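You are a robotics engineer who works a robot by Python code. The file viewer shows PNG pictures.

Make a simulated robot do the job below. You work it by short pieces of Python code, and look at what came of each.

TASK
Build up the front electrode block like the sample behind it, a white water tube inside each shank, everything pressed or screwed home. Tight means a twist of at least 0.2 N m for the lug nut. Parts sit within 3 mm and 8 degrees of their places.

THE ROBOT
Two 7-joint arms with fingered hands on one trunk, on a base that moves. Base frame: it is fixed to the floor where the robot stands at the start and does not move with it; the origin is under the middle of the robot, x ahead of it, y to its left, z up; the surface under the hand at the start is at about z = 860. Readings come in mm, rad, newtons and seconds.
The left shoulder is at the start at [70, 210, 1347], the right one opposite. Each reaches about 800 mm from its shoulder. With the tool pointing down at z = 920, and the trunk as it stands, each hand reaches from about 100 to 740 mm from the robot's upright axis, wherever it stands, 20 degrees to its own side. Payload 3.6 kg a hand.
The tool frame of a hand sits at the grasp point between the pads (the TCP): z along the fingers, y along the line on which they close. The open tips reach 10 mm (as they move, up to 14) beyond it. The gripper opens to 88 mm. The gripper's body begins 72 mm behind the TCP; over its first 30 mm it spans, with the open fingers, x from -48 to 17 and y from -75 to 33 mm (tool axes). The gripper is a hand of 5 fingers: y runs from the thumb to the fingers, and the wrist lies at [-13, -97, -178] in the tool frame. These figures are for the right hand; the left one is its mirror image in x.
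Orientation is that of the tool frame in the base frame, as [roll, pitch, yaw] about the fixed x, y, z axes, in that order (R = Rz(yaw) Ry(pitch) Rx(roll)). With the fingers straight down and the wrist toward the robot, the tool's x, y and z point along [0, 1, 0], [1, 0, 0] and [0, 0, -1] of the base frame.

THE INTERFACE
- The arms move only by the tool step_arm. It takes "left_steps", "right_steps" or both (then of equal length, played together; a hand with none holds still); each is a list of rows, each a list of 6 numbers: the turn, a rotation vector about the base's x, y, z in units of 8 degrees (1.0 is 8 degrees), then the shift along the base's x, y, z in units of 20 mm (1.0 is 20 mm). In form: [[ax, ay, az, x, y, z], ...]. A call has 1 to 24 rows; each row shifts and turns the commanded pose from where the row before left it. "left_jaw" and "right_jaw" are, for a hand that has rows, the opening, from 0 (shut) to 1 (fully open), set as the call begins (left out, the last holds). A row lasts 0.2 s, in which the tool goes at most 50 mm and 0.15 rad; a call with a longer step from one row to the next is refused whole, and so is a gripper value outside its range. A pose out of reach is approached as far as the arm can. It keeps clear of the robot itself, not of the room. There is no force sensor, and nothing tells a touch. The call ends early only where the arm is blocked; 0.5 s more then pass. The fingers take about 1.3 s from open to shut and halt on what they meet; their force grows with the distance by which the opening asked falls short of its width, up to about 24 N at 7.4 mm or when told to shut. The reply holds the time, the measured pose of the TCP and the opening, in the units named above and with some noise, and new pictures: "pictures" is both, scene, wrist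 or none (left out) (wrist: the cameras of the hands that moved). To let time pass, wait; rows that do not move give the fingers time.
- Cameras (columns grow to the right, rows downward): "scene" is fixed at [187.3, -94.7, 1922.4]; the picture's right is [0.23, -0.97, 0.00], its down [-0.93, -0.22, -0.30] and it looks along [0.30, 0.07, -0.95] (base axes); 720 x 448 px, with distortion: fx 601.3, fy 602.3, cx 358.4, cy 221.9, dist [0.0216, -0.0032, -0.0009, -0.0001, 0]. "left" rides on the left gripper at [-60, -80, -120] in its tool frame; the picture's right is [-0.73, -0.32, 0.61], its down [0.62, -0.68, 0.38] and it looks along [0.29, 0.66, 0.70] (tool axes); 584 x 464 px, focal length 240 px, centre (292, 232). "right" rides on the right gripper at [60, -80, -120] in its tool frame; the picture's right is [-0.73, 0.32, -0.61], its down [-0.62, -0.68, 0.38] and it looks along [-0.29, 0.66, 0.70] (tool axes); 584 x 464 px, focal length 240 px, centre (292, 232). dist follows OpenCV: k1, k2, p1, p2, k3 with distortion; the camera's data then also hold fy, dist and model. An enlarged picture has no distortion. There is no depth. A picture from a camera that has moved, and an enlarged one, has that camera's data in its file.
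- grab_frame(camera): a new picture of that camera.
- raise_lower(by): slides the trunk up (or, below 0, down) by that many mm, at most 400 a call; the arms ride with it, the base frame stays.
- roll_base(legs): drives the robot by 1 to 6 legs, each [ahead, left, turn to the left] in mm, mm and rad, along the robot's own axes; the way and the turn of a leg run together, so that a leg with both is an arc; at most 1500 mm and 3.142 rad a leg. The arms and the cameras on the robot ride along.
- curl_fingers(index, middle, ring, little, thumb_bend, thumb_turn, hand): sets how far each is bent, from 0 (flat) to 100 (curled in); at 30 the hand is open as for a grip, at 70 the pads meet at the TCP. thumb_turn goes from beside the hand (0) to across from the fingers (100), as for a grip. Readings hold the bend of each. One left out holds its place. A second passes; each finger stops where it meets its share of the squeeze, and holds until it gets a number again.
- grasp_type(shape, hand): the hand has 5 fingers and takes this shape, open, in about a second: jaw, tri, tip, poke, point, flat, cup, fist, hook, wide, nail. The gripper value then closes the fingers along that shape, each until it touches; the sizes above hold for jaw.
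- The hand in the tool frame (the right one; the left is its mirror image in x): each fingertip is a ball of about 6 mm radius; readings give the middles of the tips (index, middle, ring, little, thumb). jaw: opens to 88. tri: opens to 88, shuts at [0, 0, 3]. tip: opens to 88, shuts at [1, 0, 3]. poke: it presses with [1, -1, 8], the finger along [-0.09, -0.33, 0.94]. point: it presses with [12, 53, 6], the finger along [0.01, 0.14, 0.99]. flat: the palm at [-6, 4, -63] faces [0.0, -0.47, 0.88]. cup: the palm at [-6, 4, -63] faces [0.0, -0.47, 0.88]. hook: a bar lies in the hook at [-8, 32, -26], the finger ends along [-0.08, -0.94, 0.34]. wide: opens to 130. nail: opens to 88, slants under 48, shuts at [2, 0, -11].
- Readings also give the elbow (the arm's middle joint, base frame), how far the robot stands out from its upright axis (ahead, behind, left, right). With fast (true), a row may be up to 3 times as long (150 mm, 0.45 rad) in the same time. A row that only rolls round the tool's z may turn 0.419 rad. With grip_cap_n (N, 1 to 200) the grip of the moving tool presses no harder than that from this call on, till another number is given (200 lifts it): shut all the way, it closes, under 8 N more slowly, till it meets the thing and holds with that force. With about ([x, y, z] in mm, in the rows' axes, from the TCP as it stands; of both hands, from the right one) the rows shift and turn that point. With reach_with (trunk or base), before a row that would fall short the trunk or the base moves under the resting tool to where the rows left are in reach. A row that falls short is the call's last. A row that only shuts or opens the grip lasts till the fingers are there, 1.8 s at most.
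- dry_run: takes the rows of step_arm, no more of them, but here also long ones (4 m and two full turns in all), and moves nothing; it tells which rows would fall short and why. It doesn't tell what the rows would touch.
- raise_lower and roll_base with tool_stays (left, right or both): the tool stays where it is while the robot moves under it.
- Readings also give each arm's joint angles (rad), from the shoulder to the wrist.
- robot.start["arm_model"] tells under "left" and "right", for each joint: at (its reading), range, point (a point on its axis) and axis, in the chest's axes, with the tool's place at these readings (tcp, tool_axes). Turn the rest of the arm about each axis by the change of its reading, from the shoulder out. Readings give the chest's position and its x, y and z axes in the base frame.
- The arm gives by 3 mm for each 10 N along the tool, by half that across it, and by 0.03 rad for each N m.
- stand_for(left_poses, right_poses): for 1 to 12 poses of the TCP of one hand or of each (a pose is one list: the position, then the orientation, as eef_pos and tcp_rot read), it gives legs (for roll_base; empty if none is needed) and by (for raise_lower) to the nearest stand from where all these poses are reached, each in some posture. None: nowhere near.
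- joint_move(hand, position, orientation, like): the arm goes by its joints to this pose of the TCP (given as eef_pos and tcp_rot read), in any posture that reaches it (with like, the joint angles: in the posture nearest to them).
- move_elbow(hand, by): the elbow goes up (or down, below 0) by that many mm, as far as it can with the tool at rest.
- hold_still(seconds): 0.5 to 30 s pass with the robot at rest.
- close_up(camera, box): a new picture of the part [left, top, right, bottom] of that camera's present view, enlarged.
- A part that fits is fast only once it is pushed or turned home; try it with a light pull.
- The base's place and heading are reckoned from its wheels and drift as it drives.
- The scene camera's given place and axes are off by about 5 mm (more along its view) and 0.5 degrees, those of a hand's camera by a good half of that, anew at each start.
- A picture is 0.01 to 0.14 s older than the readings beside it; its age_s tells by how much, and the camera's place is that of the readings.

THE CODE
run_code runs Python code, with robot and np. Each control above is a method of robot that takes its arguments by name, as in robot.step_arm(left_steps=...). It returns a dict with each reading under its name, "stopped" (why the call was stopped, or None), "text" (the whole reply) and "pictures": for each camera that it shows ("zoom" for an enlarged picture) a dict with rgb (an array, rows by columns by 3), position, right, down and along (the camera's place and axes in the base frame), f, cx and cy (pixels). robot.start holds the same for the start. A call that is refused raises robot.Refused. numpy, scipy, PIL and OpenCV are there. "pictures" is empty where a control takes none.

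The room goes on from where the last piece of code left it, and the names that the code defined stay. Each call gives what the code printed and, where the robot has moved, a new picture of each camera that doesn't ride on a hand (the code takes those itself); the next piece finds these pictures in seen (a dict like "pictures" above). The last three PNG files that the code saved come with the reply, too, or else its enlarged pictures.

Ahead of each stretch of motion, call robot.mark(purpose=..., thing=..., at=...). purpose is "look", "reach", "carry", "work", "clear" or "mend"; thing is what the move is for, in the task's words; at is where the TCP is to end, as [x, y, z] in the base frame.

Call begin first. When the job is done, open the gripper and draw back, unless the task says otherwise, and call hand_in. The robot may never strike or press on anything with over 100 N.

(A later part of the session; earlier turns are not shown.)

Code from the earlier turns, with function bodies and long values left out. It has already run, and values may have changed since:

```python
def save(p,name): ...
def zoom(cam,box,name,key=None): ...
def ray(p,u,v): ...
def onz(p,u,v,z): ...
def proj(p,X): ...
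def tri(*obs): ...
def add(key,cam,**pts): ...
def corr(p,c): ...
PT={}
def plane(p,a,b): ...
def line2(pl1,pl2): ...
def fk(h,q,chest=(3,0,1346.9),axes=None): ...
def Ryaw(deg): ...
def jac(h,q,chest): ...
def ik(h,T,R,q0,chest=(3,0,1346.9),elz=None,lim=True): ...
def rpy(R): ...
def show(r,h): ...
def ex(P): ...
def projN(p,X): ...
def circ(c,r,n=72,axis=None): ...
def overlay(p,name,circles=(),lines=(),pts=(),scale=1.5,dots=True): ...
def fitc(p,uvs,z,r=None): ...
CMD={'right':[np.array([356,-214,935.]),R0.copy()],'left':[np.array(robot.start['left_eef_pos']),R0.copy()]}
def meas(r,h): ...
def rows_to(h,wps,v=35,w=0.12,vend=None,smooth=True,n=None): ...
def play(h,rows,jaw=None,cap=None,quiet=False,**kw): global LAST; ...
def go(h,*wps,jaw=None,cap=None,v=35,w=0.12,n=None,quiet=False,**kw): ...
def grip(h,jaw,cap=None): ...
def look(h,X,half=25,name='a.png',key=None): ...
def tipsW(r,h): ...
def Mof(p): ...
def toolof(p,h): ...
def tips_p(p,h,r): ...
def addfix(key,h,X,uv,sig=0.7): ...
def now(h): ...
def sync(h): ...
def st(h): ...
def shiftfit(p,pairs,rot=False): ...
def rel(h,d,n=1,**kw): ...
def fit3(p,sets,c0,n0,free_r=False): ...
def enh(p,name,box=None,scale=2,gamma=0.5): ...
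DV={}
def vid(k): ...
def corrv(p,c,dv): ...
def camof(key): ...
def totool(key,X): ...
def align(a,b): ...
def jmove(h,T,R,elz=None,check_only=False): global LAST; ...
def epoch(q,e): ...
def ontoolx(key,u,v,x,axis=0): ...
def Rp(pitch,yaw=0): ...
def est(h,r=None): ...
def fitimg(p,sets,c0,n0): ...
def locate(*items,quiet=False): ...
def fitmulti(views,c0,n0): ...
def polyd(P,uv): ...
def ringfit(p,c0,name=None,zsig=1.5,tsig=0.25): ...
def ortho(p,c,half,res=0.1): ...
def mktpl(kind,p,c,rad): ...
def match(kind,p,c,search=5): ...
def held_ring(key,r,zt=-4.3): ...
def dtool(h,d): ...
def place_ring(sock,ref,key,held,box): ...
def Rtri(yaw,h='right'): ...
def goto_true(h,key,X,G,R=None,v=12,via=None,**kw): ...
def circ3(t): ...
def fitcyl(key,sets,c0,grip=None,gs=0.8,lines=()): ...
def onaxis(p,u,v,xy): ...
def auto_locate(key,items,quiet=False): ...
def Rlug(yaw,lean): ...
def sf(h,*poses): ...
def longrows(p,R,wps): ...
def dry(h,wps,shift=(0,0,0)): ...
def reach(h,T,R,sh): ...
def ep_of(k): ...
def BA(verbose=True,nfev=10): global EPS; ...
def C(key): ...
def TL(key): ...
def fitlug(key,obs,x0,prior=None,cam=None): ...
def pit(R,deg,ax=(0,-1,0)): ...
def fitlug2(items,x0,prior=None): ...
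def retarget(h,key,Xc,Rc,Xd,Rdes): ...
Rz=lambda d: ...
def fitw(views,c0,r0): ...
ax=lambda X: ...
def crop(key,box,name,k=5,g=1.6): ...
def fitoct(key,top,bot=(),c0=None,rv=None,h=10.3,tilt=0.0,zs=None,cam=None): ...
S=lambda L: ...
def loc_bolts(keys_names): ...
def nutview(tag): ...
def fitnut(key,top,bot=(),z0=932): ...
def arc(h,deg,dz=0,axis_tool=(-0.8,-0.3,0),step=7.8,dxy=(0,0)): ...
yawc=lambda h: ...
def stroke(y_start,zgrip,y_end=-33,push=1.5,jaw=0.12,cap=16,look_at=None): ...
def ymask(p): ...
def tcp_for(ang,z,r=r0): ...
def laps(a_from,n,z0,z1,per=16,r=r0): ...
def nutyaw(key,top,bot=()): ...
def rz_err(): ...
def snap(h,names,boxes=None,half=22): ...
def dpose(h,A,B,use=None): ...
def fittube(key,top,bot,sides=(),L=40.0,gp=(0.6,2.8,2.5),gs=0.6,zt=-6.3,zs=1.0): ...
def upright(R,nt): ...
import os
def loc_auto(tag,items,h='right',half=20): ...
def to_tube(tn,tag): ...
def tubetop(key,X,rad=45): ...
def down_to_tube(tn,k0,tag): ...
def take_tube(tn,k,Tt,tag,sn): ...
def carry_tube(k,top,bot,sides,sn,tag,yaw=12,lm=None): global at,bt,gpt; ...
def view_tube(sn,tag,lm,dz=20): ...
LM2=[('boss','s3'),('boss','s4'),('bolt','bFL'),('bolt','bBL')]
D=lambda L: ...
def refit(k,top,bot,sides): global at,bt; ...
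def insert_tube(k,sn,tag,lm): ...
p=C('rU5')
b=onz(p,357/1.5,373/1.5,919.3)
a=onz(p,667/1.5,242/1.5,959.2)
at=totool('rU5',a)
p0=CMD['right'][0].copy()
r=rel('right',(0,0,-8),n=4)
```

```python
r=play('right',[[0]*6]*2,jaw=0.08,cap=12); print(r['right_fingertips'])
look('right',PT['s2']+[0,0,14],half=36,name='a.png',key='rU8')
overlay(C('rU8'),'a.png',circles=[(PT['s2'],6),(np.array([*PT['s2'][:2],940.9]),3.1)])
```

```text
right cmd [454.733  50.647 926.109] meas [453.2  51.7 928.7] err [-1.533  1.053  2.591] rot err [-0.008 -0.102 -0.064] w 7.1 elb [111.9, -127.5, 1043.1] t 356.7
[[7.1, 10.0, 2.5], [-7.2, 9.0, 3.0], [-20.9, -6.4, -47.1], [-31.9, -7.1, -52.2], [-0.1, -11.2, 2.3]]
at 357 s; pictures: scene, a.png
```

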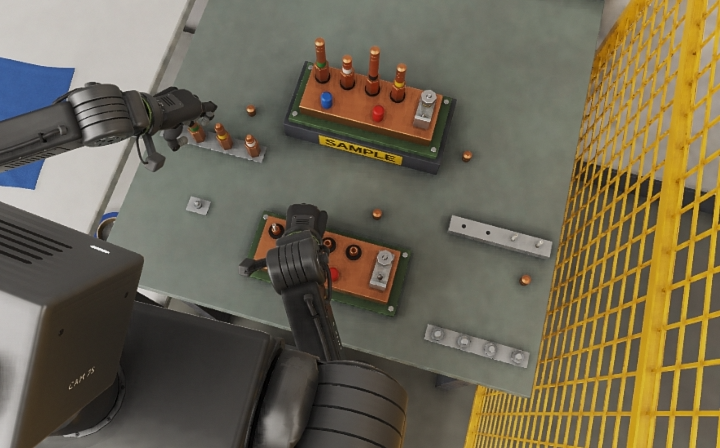

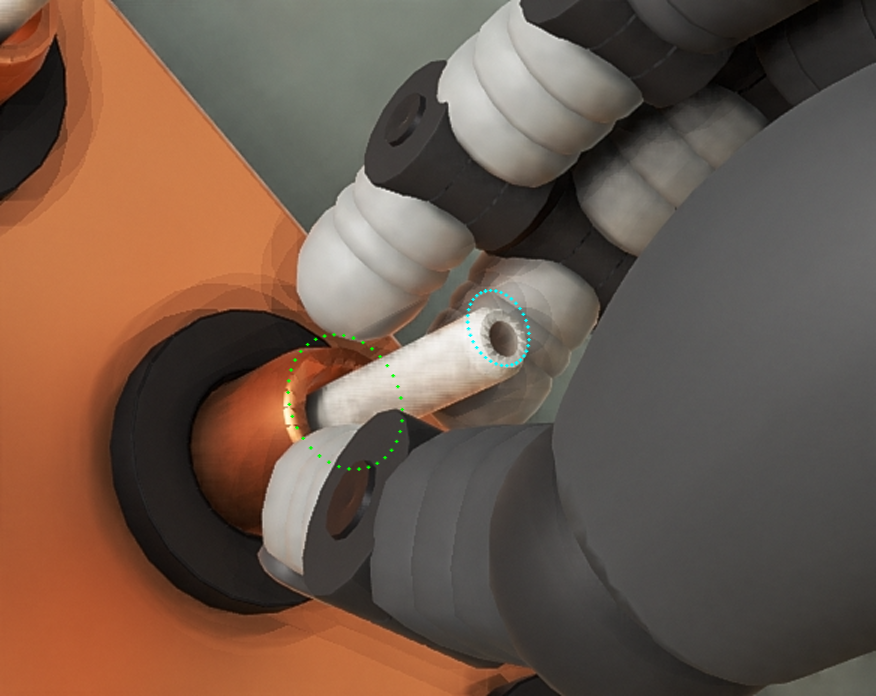

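```python
robot.mark(purpose='clear',thing='white water tube',at=[455,50,958])
r=go('right',CMD['right'][0]+[0,0,30],v=14,jaw=0.2,quiet=True)
Rt=Rtri(-32)
to_tube('t3','V0')
look('scene',(455,75,930),half=36,name='b.png',key='sV0')
```

```text
['every row is in reach']
right cmd [ 547.536 -314.087  918.5  ] meas [ 545.  -313.9  921.8] err [-2.536  0.187  3.3  ] rot err [ 0.016 -0.186 -0.148] w 17.4 elb [163.6, -228.0, 1067.5] t 360.9
[[7.0, 15.4, 3.2], [-7.0, 15.5, 2.4], [-21.1, -5.8, -46.3], [-31.9, -7.1, -52.2], [0.2, -14.4, 2.6]] [503.0, 267.0, 511.0, 473.0]
at 361 s; pictures: scene, a.png, b.png
```

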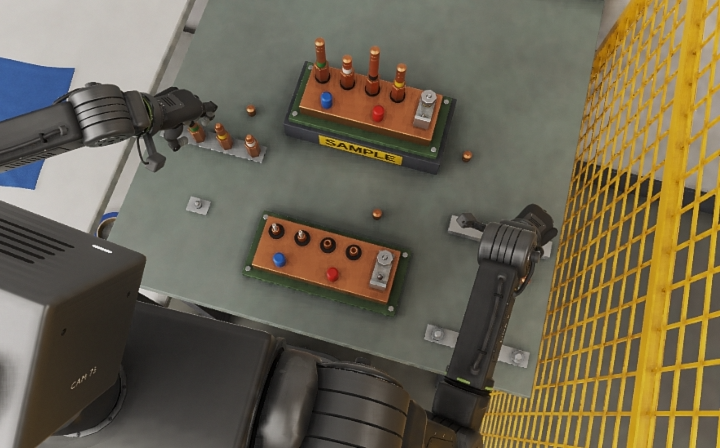

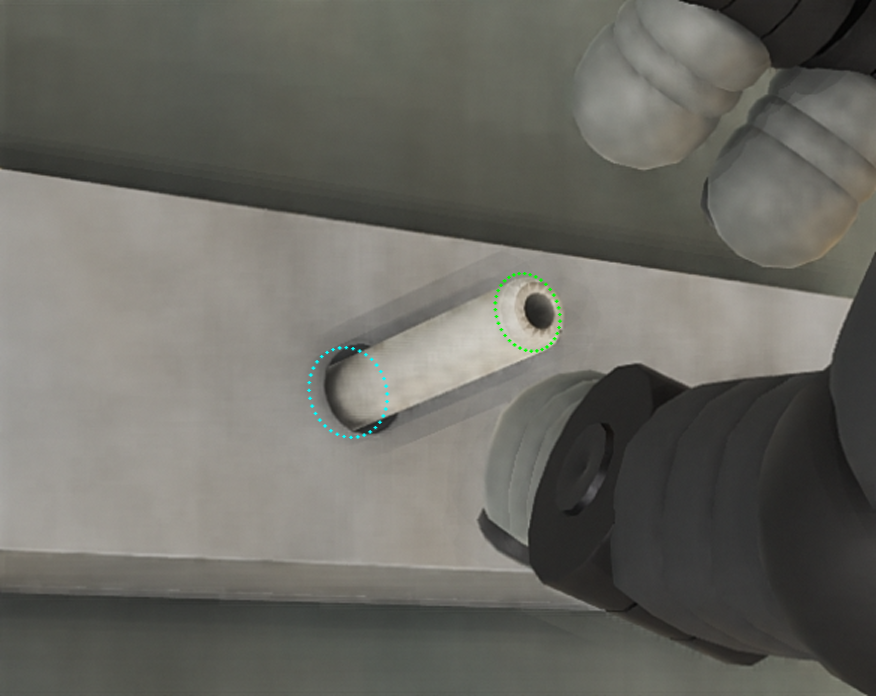

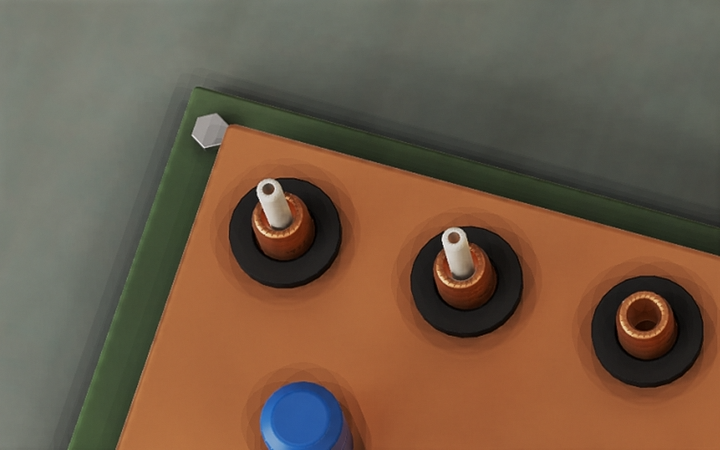

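```python
GTB=np.array([0.3,1.6,3.0])
Tt=down_to_tube('t3','rV0','V1')
```

```text
[359.038 207.959] 93.29776386600771
view shift [ 0.067  0.649 -0.468] max res 0.1 TCP [ 544.92  -315.214  919.645]
right cmd [ 547.826 -311.949  898.528] meas [ 546.2 -309.5  902.3] err [-1.626  2.449  3.772] rot err [-0.081 -0.125 -0.148] w 17.4 elb [168.4, -219.4, 1064.4] t 361.9
[350.057 208.479] 74.38376788157241
view shift [-0.339 -0.742  0.546] max res 0.2 TCP [ 546.518 -312.557  900.9  ]
in tool [-0.73   0.688  4.243]
at 362 s; pictures: scene, a.png
```

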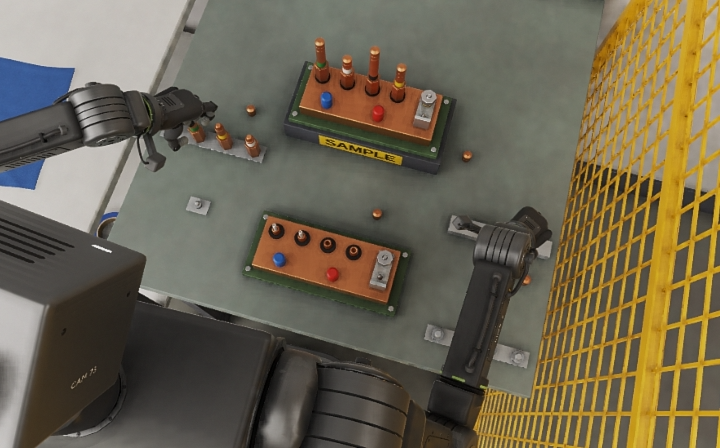

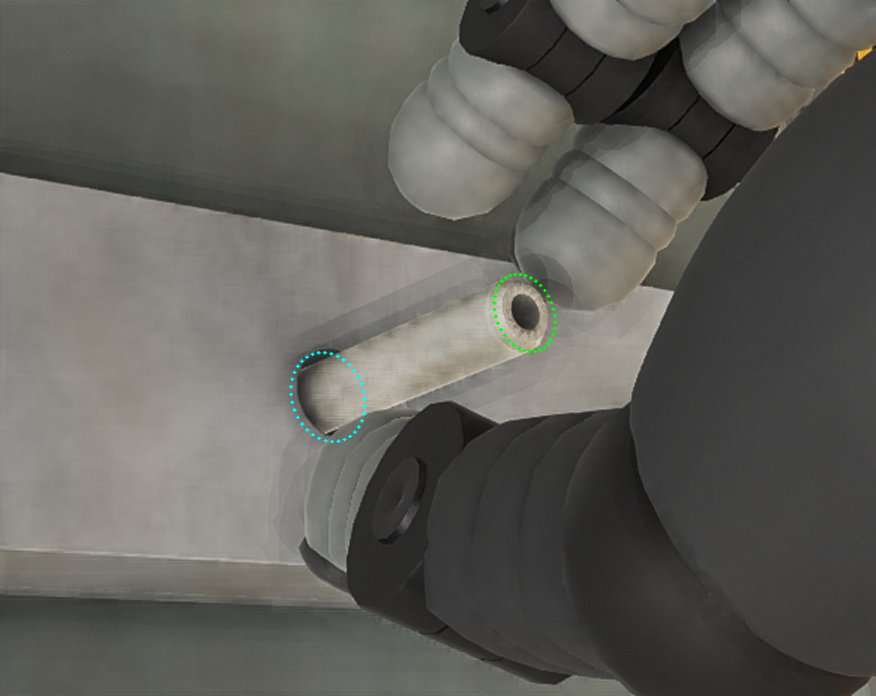

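```python
take_tube('t3','rV1',Tt,'V2','s3')
```

```text
[[6.9, 5.9, 3.0], [-6.6, 5.5, 3.4], [-21.1, -4.4, -49.4], [-31.3, -6.4, -54.8], [-0.2, -5.9, 1.6]] 1.4
right cmd [ 546.521 -312.401  925.302] meas [ 544.6 -313.1  927.6] err [-1.921 -0.699  2.298] rot err [-0.081 -0.125 -0.148] w 1.1 elb [163.5, -231.2, 1067.0] t 365.2
[[6.8, 5.3, 3.3], [-7.8, 6.2, 2.8], [-21.1, -4.4, -49.4], [-31.3, -6.4, -54.8], [-0.3, -5.5, 2.8]]
at 365 s; pictures: scene, a.png
```

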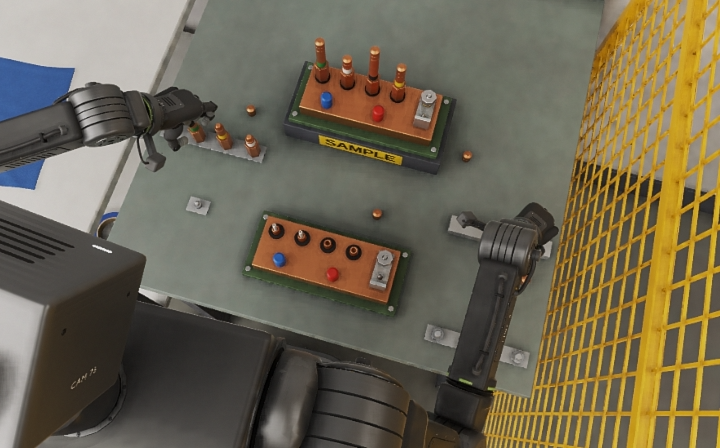

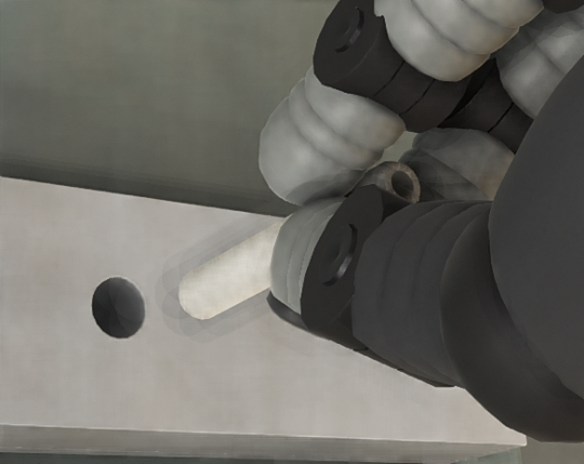

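```python
LM3=[('boss','s4'),('bolt','bFL'),('bolt','bBL'),('bolt','bFR')]
carry_tube('rV2',(403,185),(197,296),[(205,263),(260,232),(220,313),(260,293)],'s3','V3',lm=LM3,yaw=10)
```

```text
tube top [ 547.429 -314.612  932.863] bottom [ 545.442 -315.424  892.921] tilt [2.847 1.163] tool top [ 0.149  3.091 -5.685] tool bot [-0.093  0.55  34.234] res 0.6
['every row is in reach']
right cmd [451.704   3.708 957.413] meas [451.4   2.9 960.6] err [-0.304 -0.808  3.187] rot err [ 0.063 -0.049  0.048] w 0.4 elb [101.9, -174.9, 1060.9] t 368.5
[[6.8, 5.3, 3.3], [-6.7, 6.3, 3.1], [-20.8, -6.1, -49.0], [-30.1, -7.0, -53.6], [-0.3, -6.1, 2.3]] [503.0, 267.0, 511.0, 351.0]
[('s4', 0.78, [-0.6, 0.7]), ('bFL', 0.71, [-0.3, 0.8]), ('bBL', 0.46, [-0.2, 0.1]), ('bFR', 0.07, [6.0, 6.0])]
view shift [ 0.397 -0.693  0.015] max res 0.9 TCP [452.91    2.091 959.613]
bottom [455.573   2.715 925.484] top [455.574   2.662 965.484] socket [452.867   4.29  919.283]
at 369 s; pictures: scene, a.png
```

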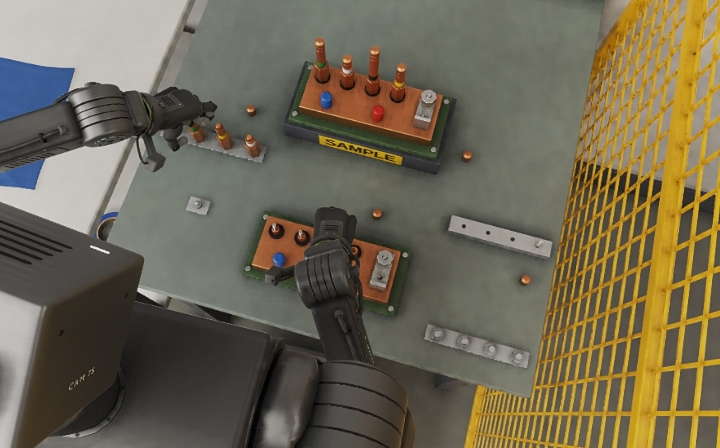

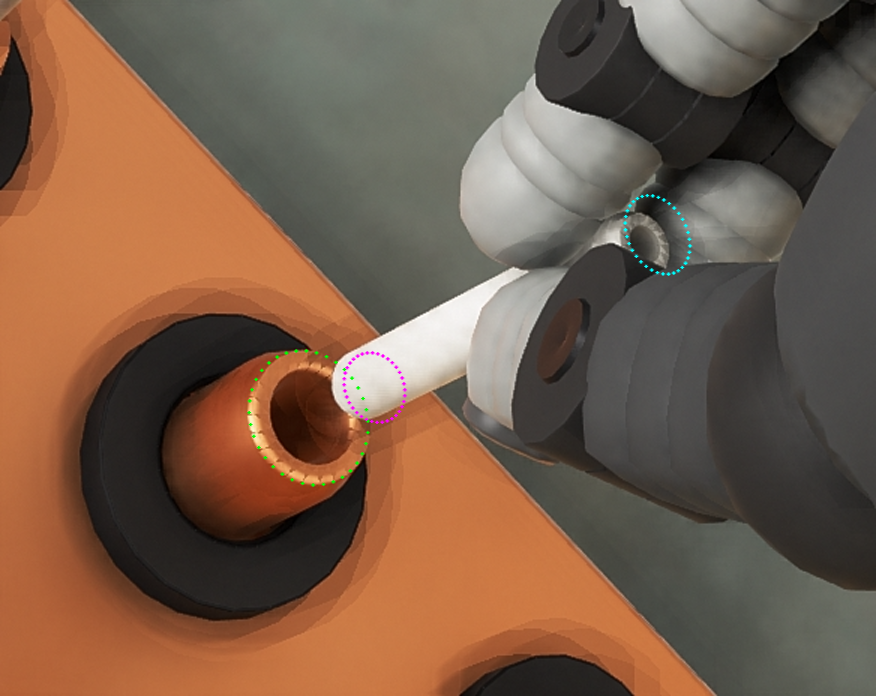

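```python
at[2]+=1.5
b=refit('rV3',(645,243),(363,385),[(400,327),(480,286),(395,411),(450,385)])
d=PT['s3']+[0,0,2.5]-b; print(d)
LM3=[('boss','s4'),('bolt','bFL')]
r=rel('right',d,n=2); view_tube('s3','V4',LM3)
```

```text
tube top [455.554   2.52  963.813] bottom [455.967   3.11  923.82 ] tilt [-0.591 -0.844] tool top [ 0.001  2.94  -4.021] tool bot [ 0.216  0.899 35.927] res 0.4
[-3.1    1.18  -2.037]
right cmd [448.604   4.888 955.376] meas [447.8   4.9 958.9] err [-0.804  0.012  3.524] rot err [ 0.063 -0.049  0.048] w 0.0 elb [98.3, -169.9, 1057.2] t 369.3
[('s4', 0.76, [-2.6, 2.1]), ('bFL', 0.81, [-2.0, 1.5])]
view shift [ 1.942 -1.684  0.684] max res 0.8 TCP [449.189   3.214 957.806]
bottom [452.246   4.215 922.012] top [451.832   3.647 962.005] socket [452.867   4.29  919.283]
at 369 s; pictures: scene, a.png
```

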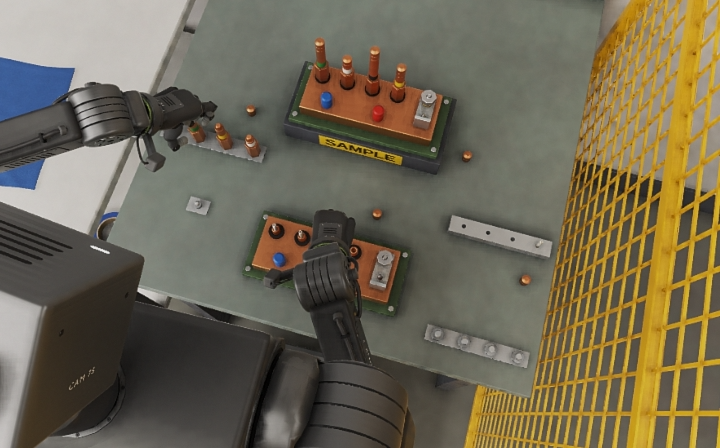

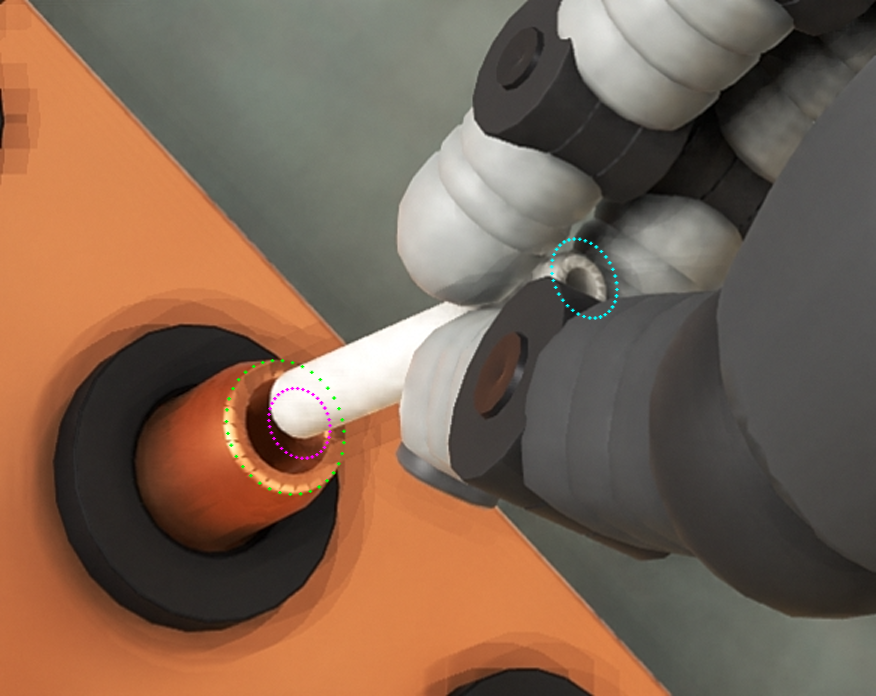

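```python
b=refit('rV4',(580,280),(302,402),[(340,347),(420,312),(335,427),(390,404)])
d=PT['s3']-b; print(d); p0=CMD['right'][0].copy()
r=play('right',rows_to('right',[p0+[d[0],d[1],d[2]+1.8]],n=1)+[[0]*6]+rows_to('right',[p0+[d[0],d[1],d[2]-5]],n=3)); view_tube('s3','V5',LM3,dz=16)
```

```text
tube top [451.602   3.712 961.73 ] bottom [454.071   5.043 921.828] tilt [-3.537 -1.906] tool top [ 0.103  2.708 -3.759] tool bot [ 0.716  2.823 36.236] res 1.0
[-1.204 -0.753 -2.545]
right cmd [447.399   4.135 947.831] meas [448.2   5.4 951.2] err [0.801 1.265 3.369] rot err [ 0.063 -0.049  0.048] w 0.0 elb [95.1, -175.3, 1057.1] t 370.7
[('s4', 0.75, [-0.7, 0.2]), ('bFL', 0.86, [-1.0, 1.7])]
view shift [ 1.378 -0.993 -1.265] max res 1.0 TCP [447.766   3.58  950.684]
bottom [452.706   5.423 914.715] top [450.173   4.074 954.612] socket [452.867   4.29  919.283]
at 371 s; pictures: scene, a.png
```

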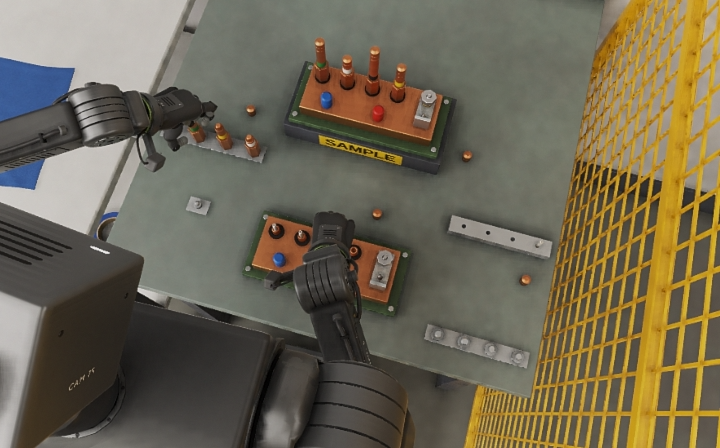

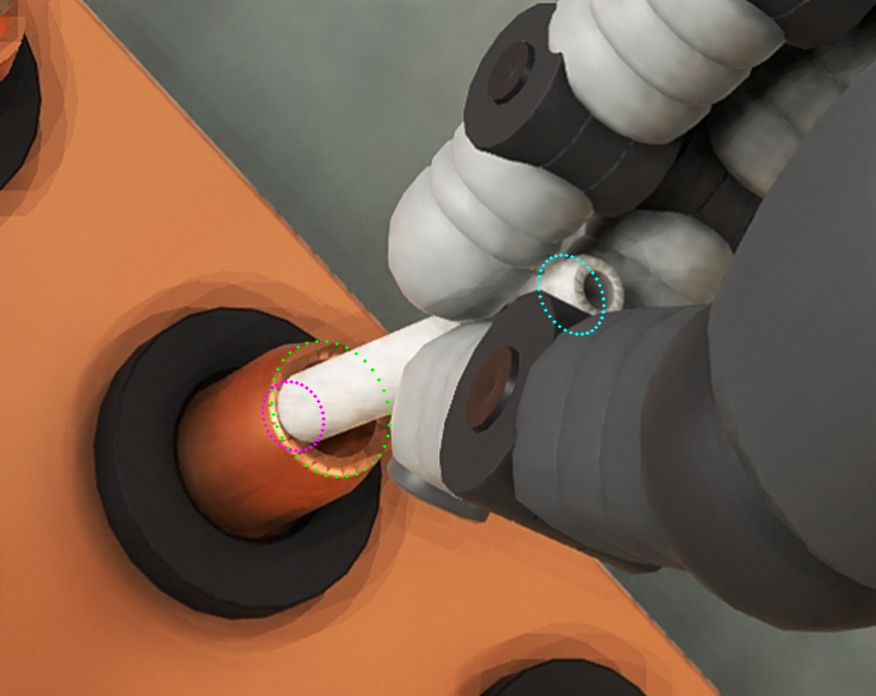

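```python
p=C('rV5'); b=onz(p,307/1.5,408/1.5,919.0); a=onz(p,598/1.5,287/1.5,958.8); print(b,a,totool('rV5',a),totool('rV5',b))
bt=totool('rV5',b); at=totool('rV5',a)
S=np.array([*fitc(p,D([(271,400),(283,440),(320,473),(360,472),(385,440),(290,355),(325,342)]),919.2)[0][:2],919.2]); print(S)
d=S-b; p0=CMD['right'][0].copy()
r=play('right',rows_to('right',[p0+[d[0]*0.3,d[1]*0.3,2.0]],n=1)+rows_to('right',[p0+[d[0],d[1],2.0]],n=1)+[[0]*6]); view_tube('s3','V6',LM3,dz=16)
```

```text
[451.298   6.02  919.   ] [448.765   4.174 958.8  ] [ 0.472  1.613 -8.025] [ 1.576  1.821 31.883]
[452.822   4.309 919.2  ]
right cmd [448.923   2.424 949.831] meas [446.8   3.3 954.2] err [-2.123  0.876  4.369] rot err [ 0.063 -0.049  0.048] w 0.0 elb [96.3, -178.3, 1057.3] t 371.4
[('s4', 0.75, [-1.0, 0.9]), ('bFL', 0.8, [-1.0, 1.0])]
view shift [ 1.021 -0.938 -0.078] max res 0.1 TCP [448.436   2.299 952.123]
bottom [451.932   4.794 920.44 ] top [449.442   2.884 960.239] socket [452.867   4.29  919.283]
at 371 s; pictures: scene, a.png
```

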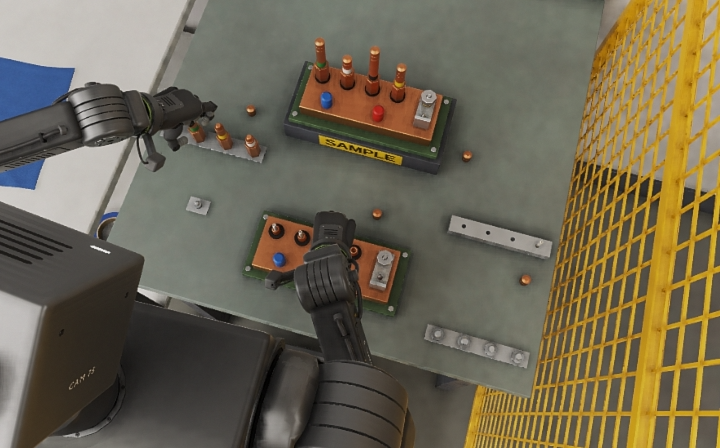

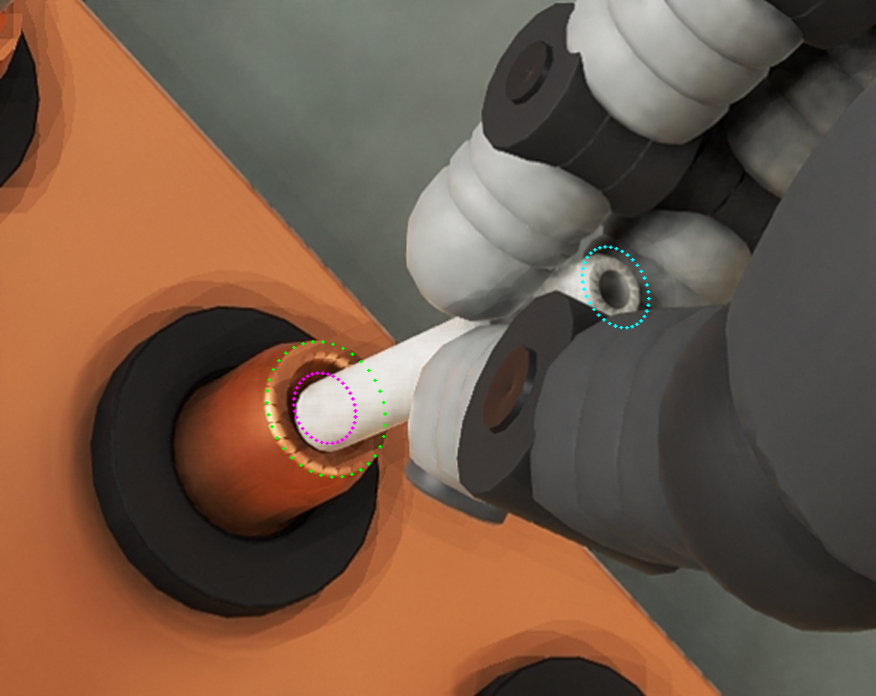

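```python
p0=CMD['right'][0].copy()
r=play('right',rows_to('right',[p0+[1.6,-0.1,0]],n=1)+[[0]*6]+rows_to('right',[p0+[1.9,0,-7]],n=3)); view_tube('s3','V7',LM3,dz=16)
```

```text
right cmd [450.823   2.424 942.831] meas [449.1   2.6 946.4] err [-1.723  0.176  3.569] rot err [ 0.063 -0.049  0.048] w 0.0 elb [96.3, -178.3, 1057.3] t 372.7
[('s4', 0.73, [-2.1, 0.1]), ('bFL', 0.72, [-1.2, -0.9])]
view shift [1.103 0.524 1.04 ] max res 1.2 TCP [450.834   1.331 945.16 ]
bottom [454.295   3.783 913.469] top [451.852   1.922 953.274] socket [452.867   4.29  919.283]
at 373 s; pictures: scene, a.png
```

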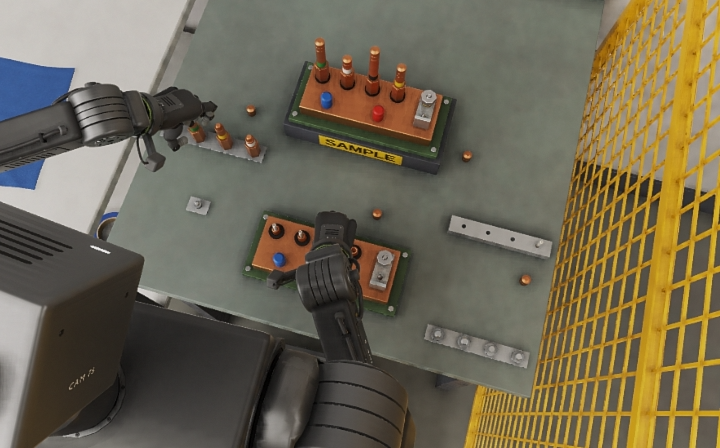

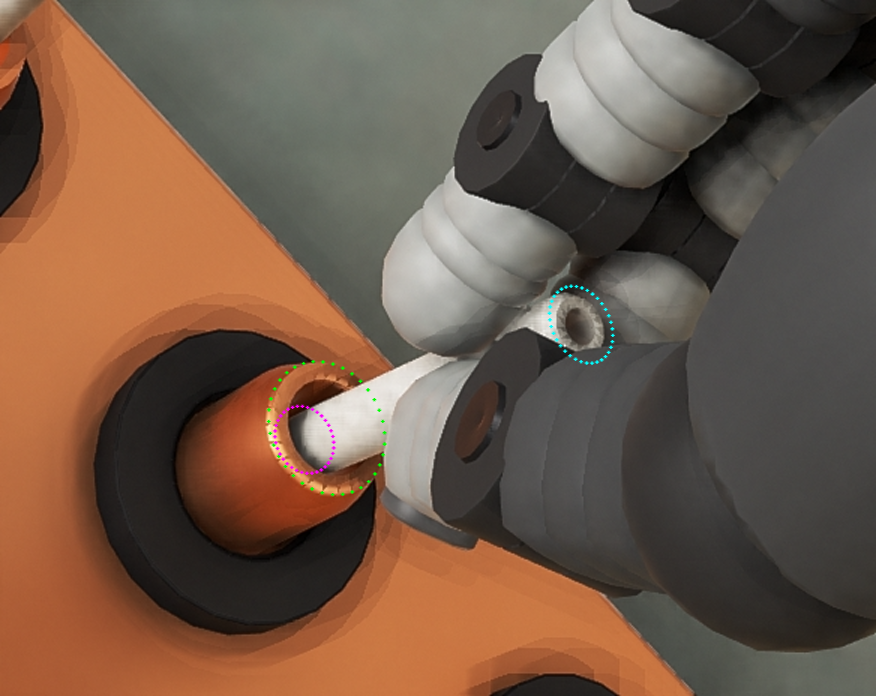

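```python
p0=CMD['right'][0].copy()
r=go('right',p0+[0.6,1.6,-4],p0+[0.7,1.9,-13.5],n=4)
robot.mark(purpose='clear',thing='white water tube',at=[452,4,958])
r=play('right',[[0]*6],jaw=0.2,cap=12,quiet=True)
r=go('right',CMD['right'][0]+[0,0,25],v=14,quiet=True)
look('right',PT['s3']+[0,0,14],half=36,name='a.png',key='rV8'); loc_auto('V8',LM3)
uv,s=tubetop('rV8',np.array([*PT['s3'][:2],940.9])); print(onaxis(C('rV8'),*uv,PT['s3']),s)
overlay(C('rV8'),'a.png',circles=[(PT['s3'],6),(np.array([*PT['s3'][:2],940.9]),3.1)])
```

```text
right cmd [451.523   4.324 929.331] meas [450.2   5.1 933.1] err [-1.323  0.776  3.769] rot err [ 0.063 -0.049  0.048] w 0.0 elb [95.5, -173.8, 1059.4] t 373.9
[('s4', 0.76, [-1.1, 1.5]), ('bFL', 0.61, [-0.7, 1.5])]
view shift [ 0.79  -1.416  0.121] max res 1.0 TCP [452.429   4.736 957.378]
(array([452.959,   4.507, 941.666]), np.float64(0.23610826099064774)) 100.20415058126024
at 376 s; pictures: scene, a.png
```

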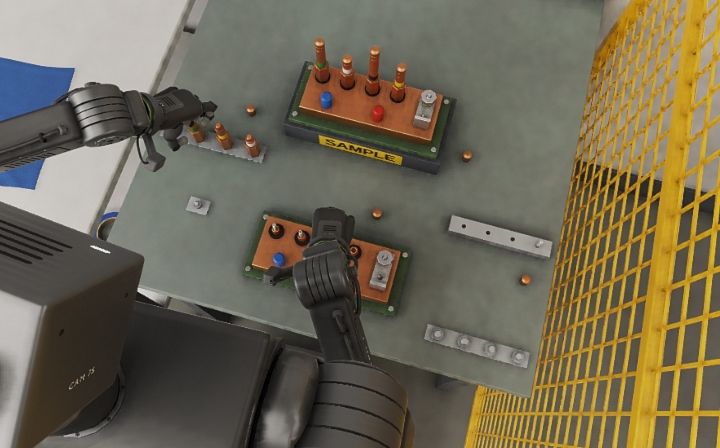

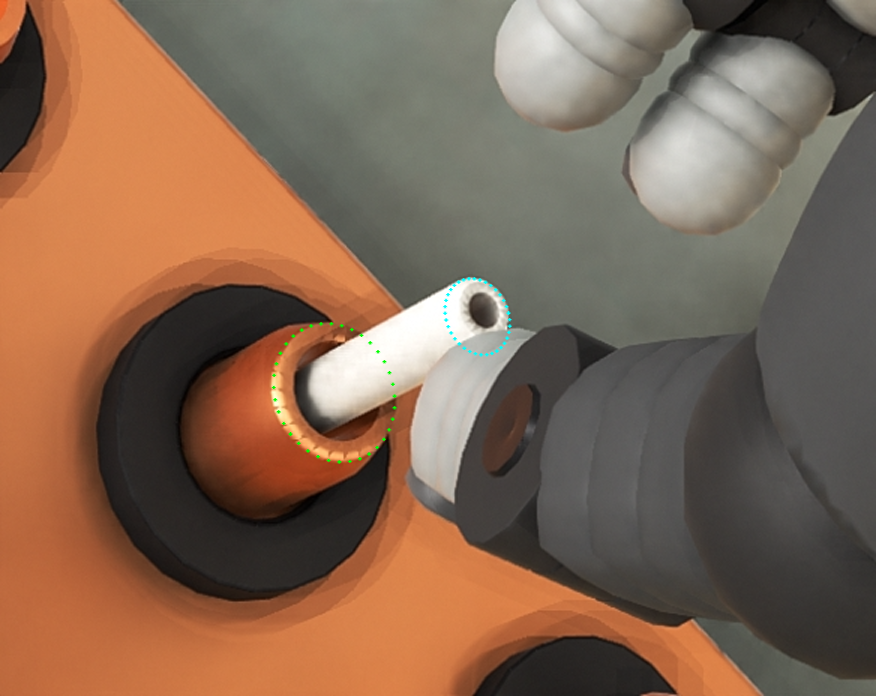

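```python
Rt=Rtri(-35)
to_tube('t4','W0')
```

```text
['every row is in reach']
right cmd [ 545.591 -359.071  918.5  ] meas [ 545.7 -360.7  920. ] err [ 0.109 -1.629  1.5  ] rot err [-0.059 -0.28  -0.066] w 17.1 elb [166.8, -250.5, 1079.0] t 379.4
[[7.0, 14.5, 3.3], [-6.9, 13.8, 3.0], [-20.9, -5.8, -45.4], [-30.3, -6.8, -51.5], [-0.3, -14.9, 2.0]] [503.0, 267.0, 510.0, 519.0]
at 379 s; pictures: scene, a.png
```

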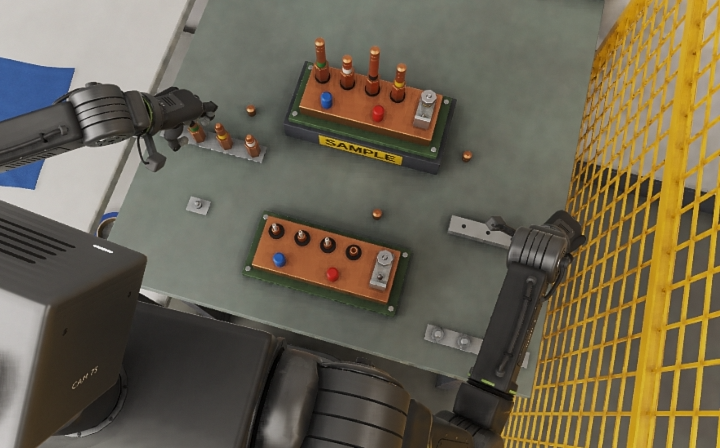

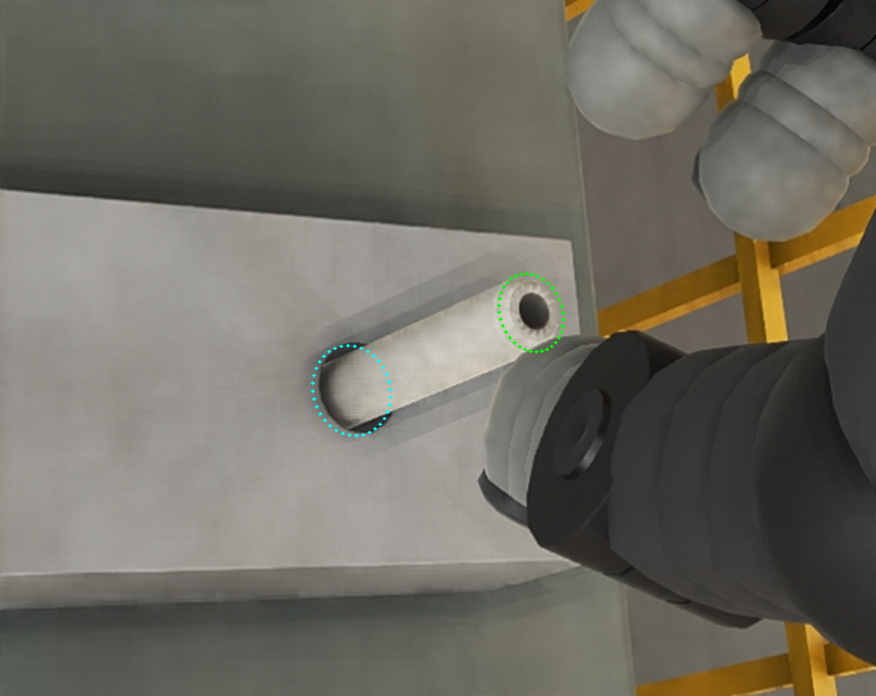

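```python
GTB=np.array([0.3,1.6,1.2])
Tt=down_to_tube('t4','rW0','W1')
```

```text
[355.916 207.951] 92.50707802198487
view shift [-0.027  0.139 -0.113] max res 0.0 TCP [ 545.541 -361.279  918.951]
right cmd [ 543.358 -355.838  897.376] meas [ 543.8 -356.   898.7] err [ 0.442 -0.162  1.324] rot err [-0.059 -0.28  -0.066] w 17.1 elb [167.4, -242.1, 1074.3] t 380.4
[349.473 203.556] 48.76570860716046
view shift [-0.585 -0.586  0.352] max res 0.1 TCP [ 542.076 -357.152  898.057]
in tool [0.315 3.096 1.494]
at 380 s; pictures: scene, a.png
```

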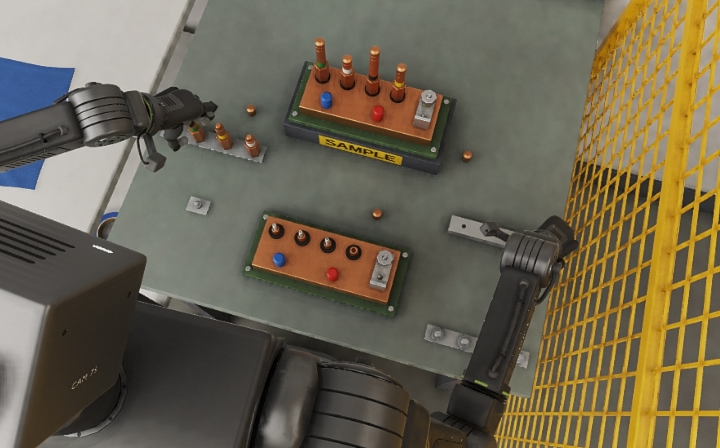

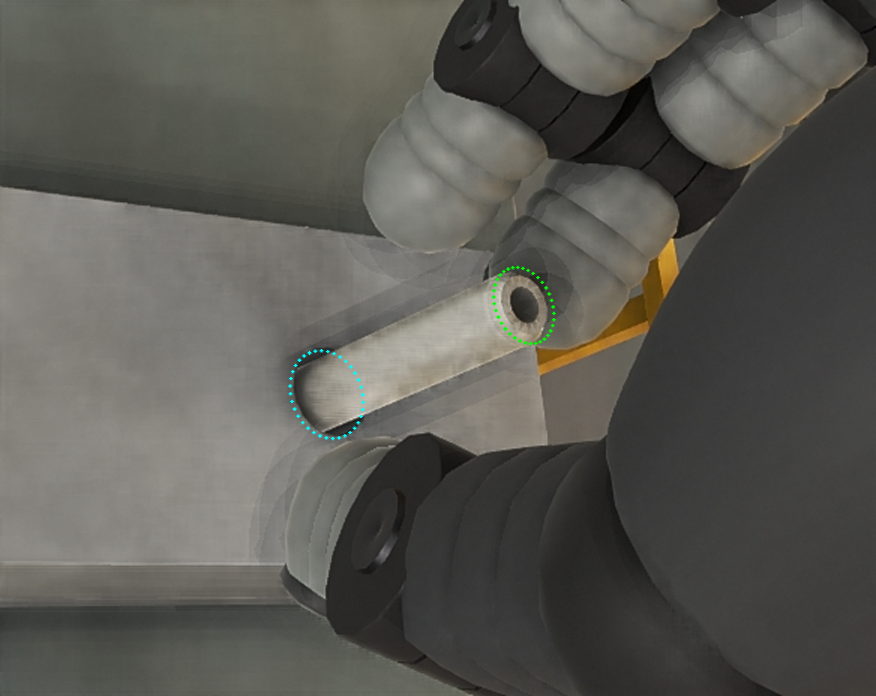

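```python
take_tube('t4','rW1',Tt,'W2','s4')
```

```text
[[6.9, 3.6, 3.3], [-7.1, 6.7, 3.9], [-21.2, -5.8, -49.9], [-30.9, -5.2, -54.9], [0.6, -7.2, 2.5]] 0.2
right cmd [ 544.601 -356.699  925.146] meas [ 542.7 -355.6  928.3] err [-1.901  1.099  3.154] rot err [-0.059 -0.28  -0.066] w 0.0 elb [165.4, -249.9, 1078.0] t 383.9
[[6.7, 2.4, 3.4], [-7.1, 5.0, 3.2], [-21.2, -5.8, -49.9], [-30.9, -5.2, -54.9], [-0.7, -5.8, 2.7]]
at 384 s; pictures: scene, a.png
```

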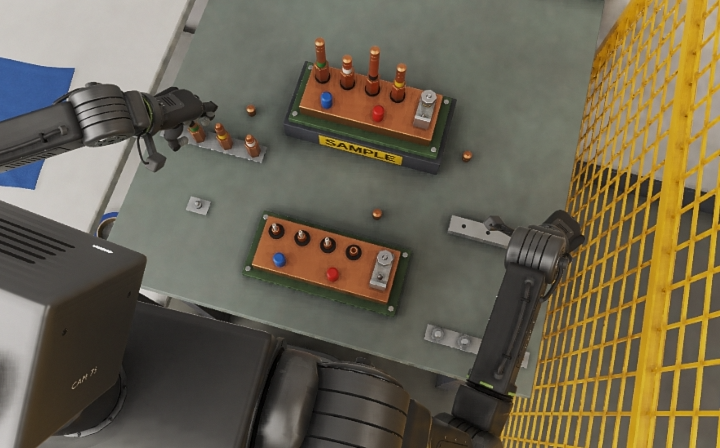

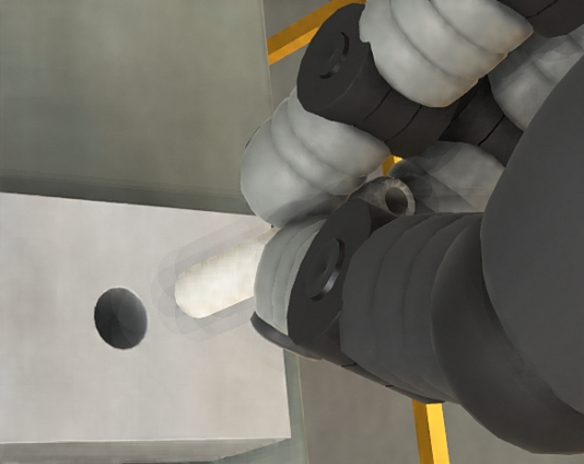

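```python
fittube.__defaults__=((),40.0,(0.6,2.8,2.5),0.6,-8.0,1.0)
LM4=[('bolt','bFR'),('bolt','bFL')]
carry_tube('rW2',(396,200),(194,295),[(200,263),(255,237),(215,312),(245,299)],'s4','W3',lm=LM4,yaw=8)
```

```text
tube top [ 543.434 -357.664  933.283] bottom [ 543.747 -359.848  893.344] tilt [-0.449  3.129] tool top [ 0.46   1.578 -7.146] tool bot [ 0.298  1.742 32.854] res 1.0
['every row is in reach']
right cmd [450.977 -43.1   956.102] meas [448.8 -42.5 958.8] err [-2.177  0.6    2.698] rot err [ 0.083 -0.193 -0.198] w 0.2 elb [99.4, -204.3, 1066.5] t 387.9
[[6.7, 2.4, 3.4], [-7.1, 5.0, 3.2], [-20.5, -6.2, -46.7], [-31.2, -6.8, -53.5], [0.3, -6.7, 1.6]] [503.0, 267.0, 511.0, 380.0]
Traceback (most recent call last):
  File "code236", line 11, in carry_tube
    view_tube(sn,tag,lm)
    ~~~~~~~~~^^^^^^^^^^^
  File "code236", line 13, in view_tube
    look('right',PT[sn]+[0,0,dz],half=36,name='a.png',key='r'+tag); loc_auto(tag,lm)
                                                                    ~~~~~~~~^^^^^^^^
  File "code226", line 8, in loc_auto
    p=C(k); X,s=match(kind,p,PT[n],search=6); sc.append((n,round(s,2),(X-PT[n])[:2].round(1).tolist()))
                ~~~~~^^^^^^^^^^^^^^^^^^^^^^^
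  File "code94", line 11, in match
    s=cv2.matchTemplate(hp(im),hp(t),cv2.TM_CCOEFF_NORMED,mask=m); i,j=np.unravel_index(np.nanargmax(s),s.shape)
                                                                                        ~~~~~~~~~~~~^^^
ValueError: All-NaN slice encountered
at 388 s; pictures: scene, a.png
```

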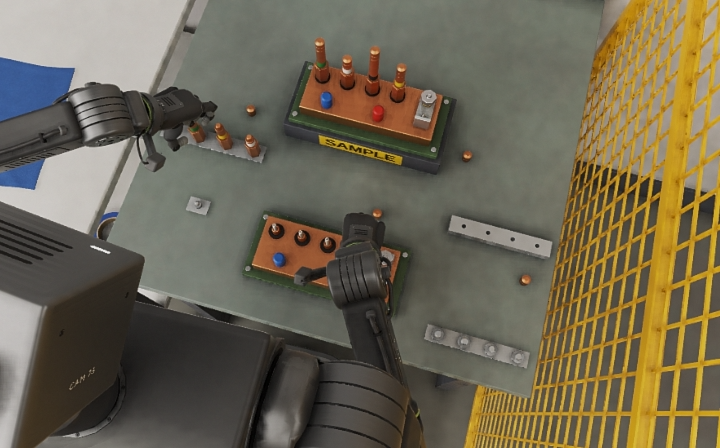

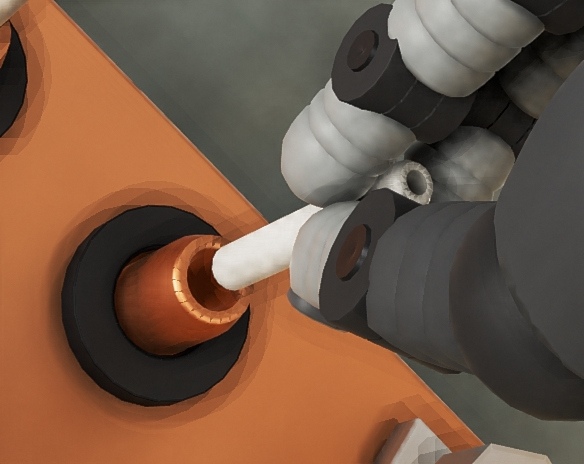

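```python
def loc_auto(tag,items,h='right',half=20,extra=()):
    ks=[]
    for kind,n in items:
        k=h[0]+tag+'_'+n; look(h,PT[n],half=half,name='x.png',key=k); ks.append((k,kind,n))
    os.remove('x.png'); DV.pop(vid(ks[0][0]),None); it=[]; sc=[]
    for k,kind,n in ks+list(extra):
        p=C(k)
        try: X,s=match(kind,p,PT[n],search=6)
        except ValueError: continue
        sc.append((n,round(s,2),(X-PT[n])[:2].round(1).tolist()))
        if s>0.55: it.append((k,{n:proj(p,X)}))
    print(sc)
    if it: locate(*it)
loc_auto('W3',[('bolt','bFR'),('bolt','bBL')],extra=[('rW3','boss','s4')])
p=C('rW3'); S=fitc(p,[(172,275),(180,248),(205,235),(228,239),(183,303),(212,323),(238,318),(250,295)],919.2); print(S,PT['s4'])
b=refit('rW3',(416*1.5,183*1.5),(232*1.5,266*1.5),[(u*1.5,v*1.5) for u,v in [(250,234),(300,209),(255,283),(285,269)]])
overlay(p,'a.png',circles=[(PT['s4'],6),(b,3.1)])
```

```text
[('bFR', 0.77, [-0.4, 0.0]), ('bBL', 0.28, [-4.0, 4.9]), ('s4', 0.55, [-1.1, -0.7])]
view shift [0.292 0.953 1.341] max res 0.7 TCP [450.206 -43.175 958.028]
(array([451.069, -42.326,   6.072]), np.float64(0.23115067892432428)) [451.009 -42.45  919.243]
tube top [451.484 -42.55  964.467] bottom [451.279 -42.154 924.47 ] tilt [ 0.294 -0.568] tool top [ 0.486  1.341 -6.439] tool bot [ 0.65   1.258 33.561] res 1.1
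at 388 s; pictures: a.png
```

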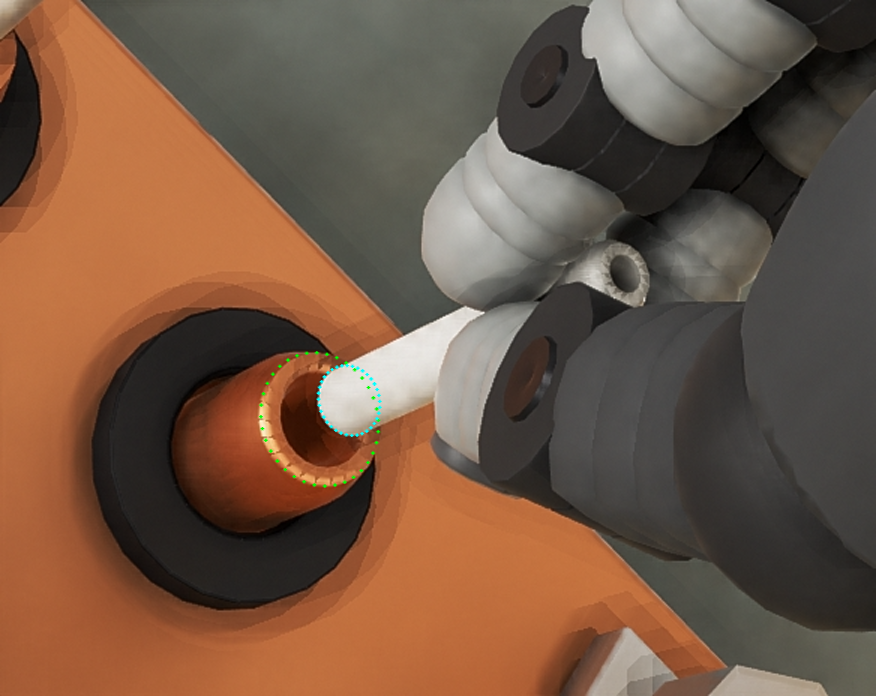

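```python
p0=CMD['right'][0].copy()
r=play('right',rows_to('right',[p0+[0.7,-0.7,-3]],n=1)+rows_to('right',[p0+[0.7,-0.7,-10]],n=3))
look('right',PT['s4']+[0,0,16],half=36,name='a.png',key='rW4'); loc_auto('W4',[('bolt','bFR')],extra=[('rW4','boss','s4')])
T,R=TL('rW4'); print(T+R@bt,T+R@at); overlay(C('rW4'),'a.png',circles=[(PT['s4'],6),(T+R@at,3.1),(T+R@bt,3.1)])
```

```text
right cmd [451.677 -43.8   946.102] meas [451.1 -43.  950.7] err [-0.577  0.8    4.598] rot err [ 0.075 -0.136 -0.198] w 0.2 elb [104.7, -201.6, 1063.7] t 388.9
[('bFR', 0.78, [-0.2, 1.5]), ('s4', 0.46, [-0.7, 1.3])]
view shift [ 0.132 -1.012  0.672] max res 0.2 TCP [451.333 -43.784 950.584]
[452.48  -42.788 917.028] [452.597 -43.154 957.026]
at 389 s; pictures: scene, a.png
```

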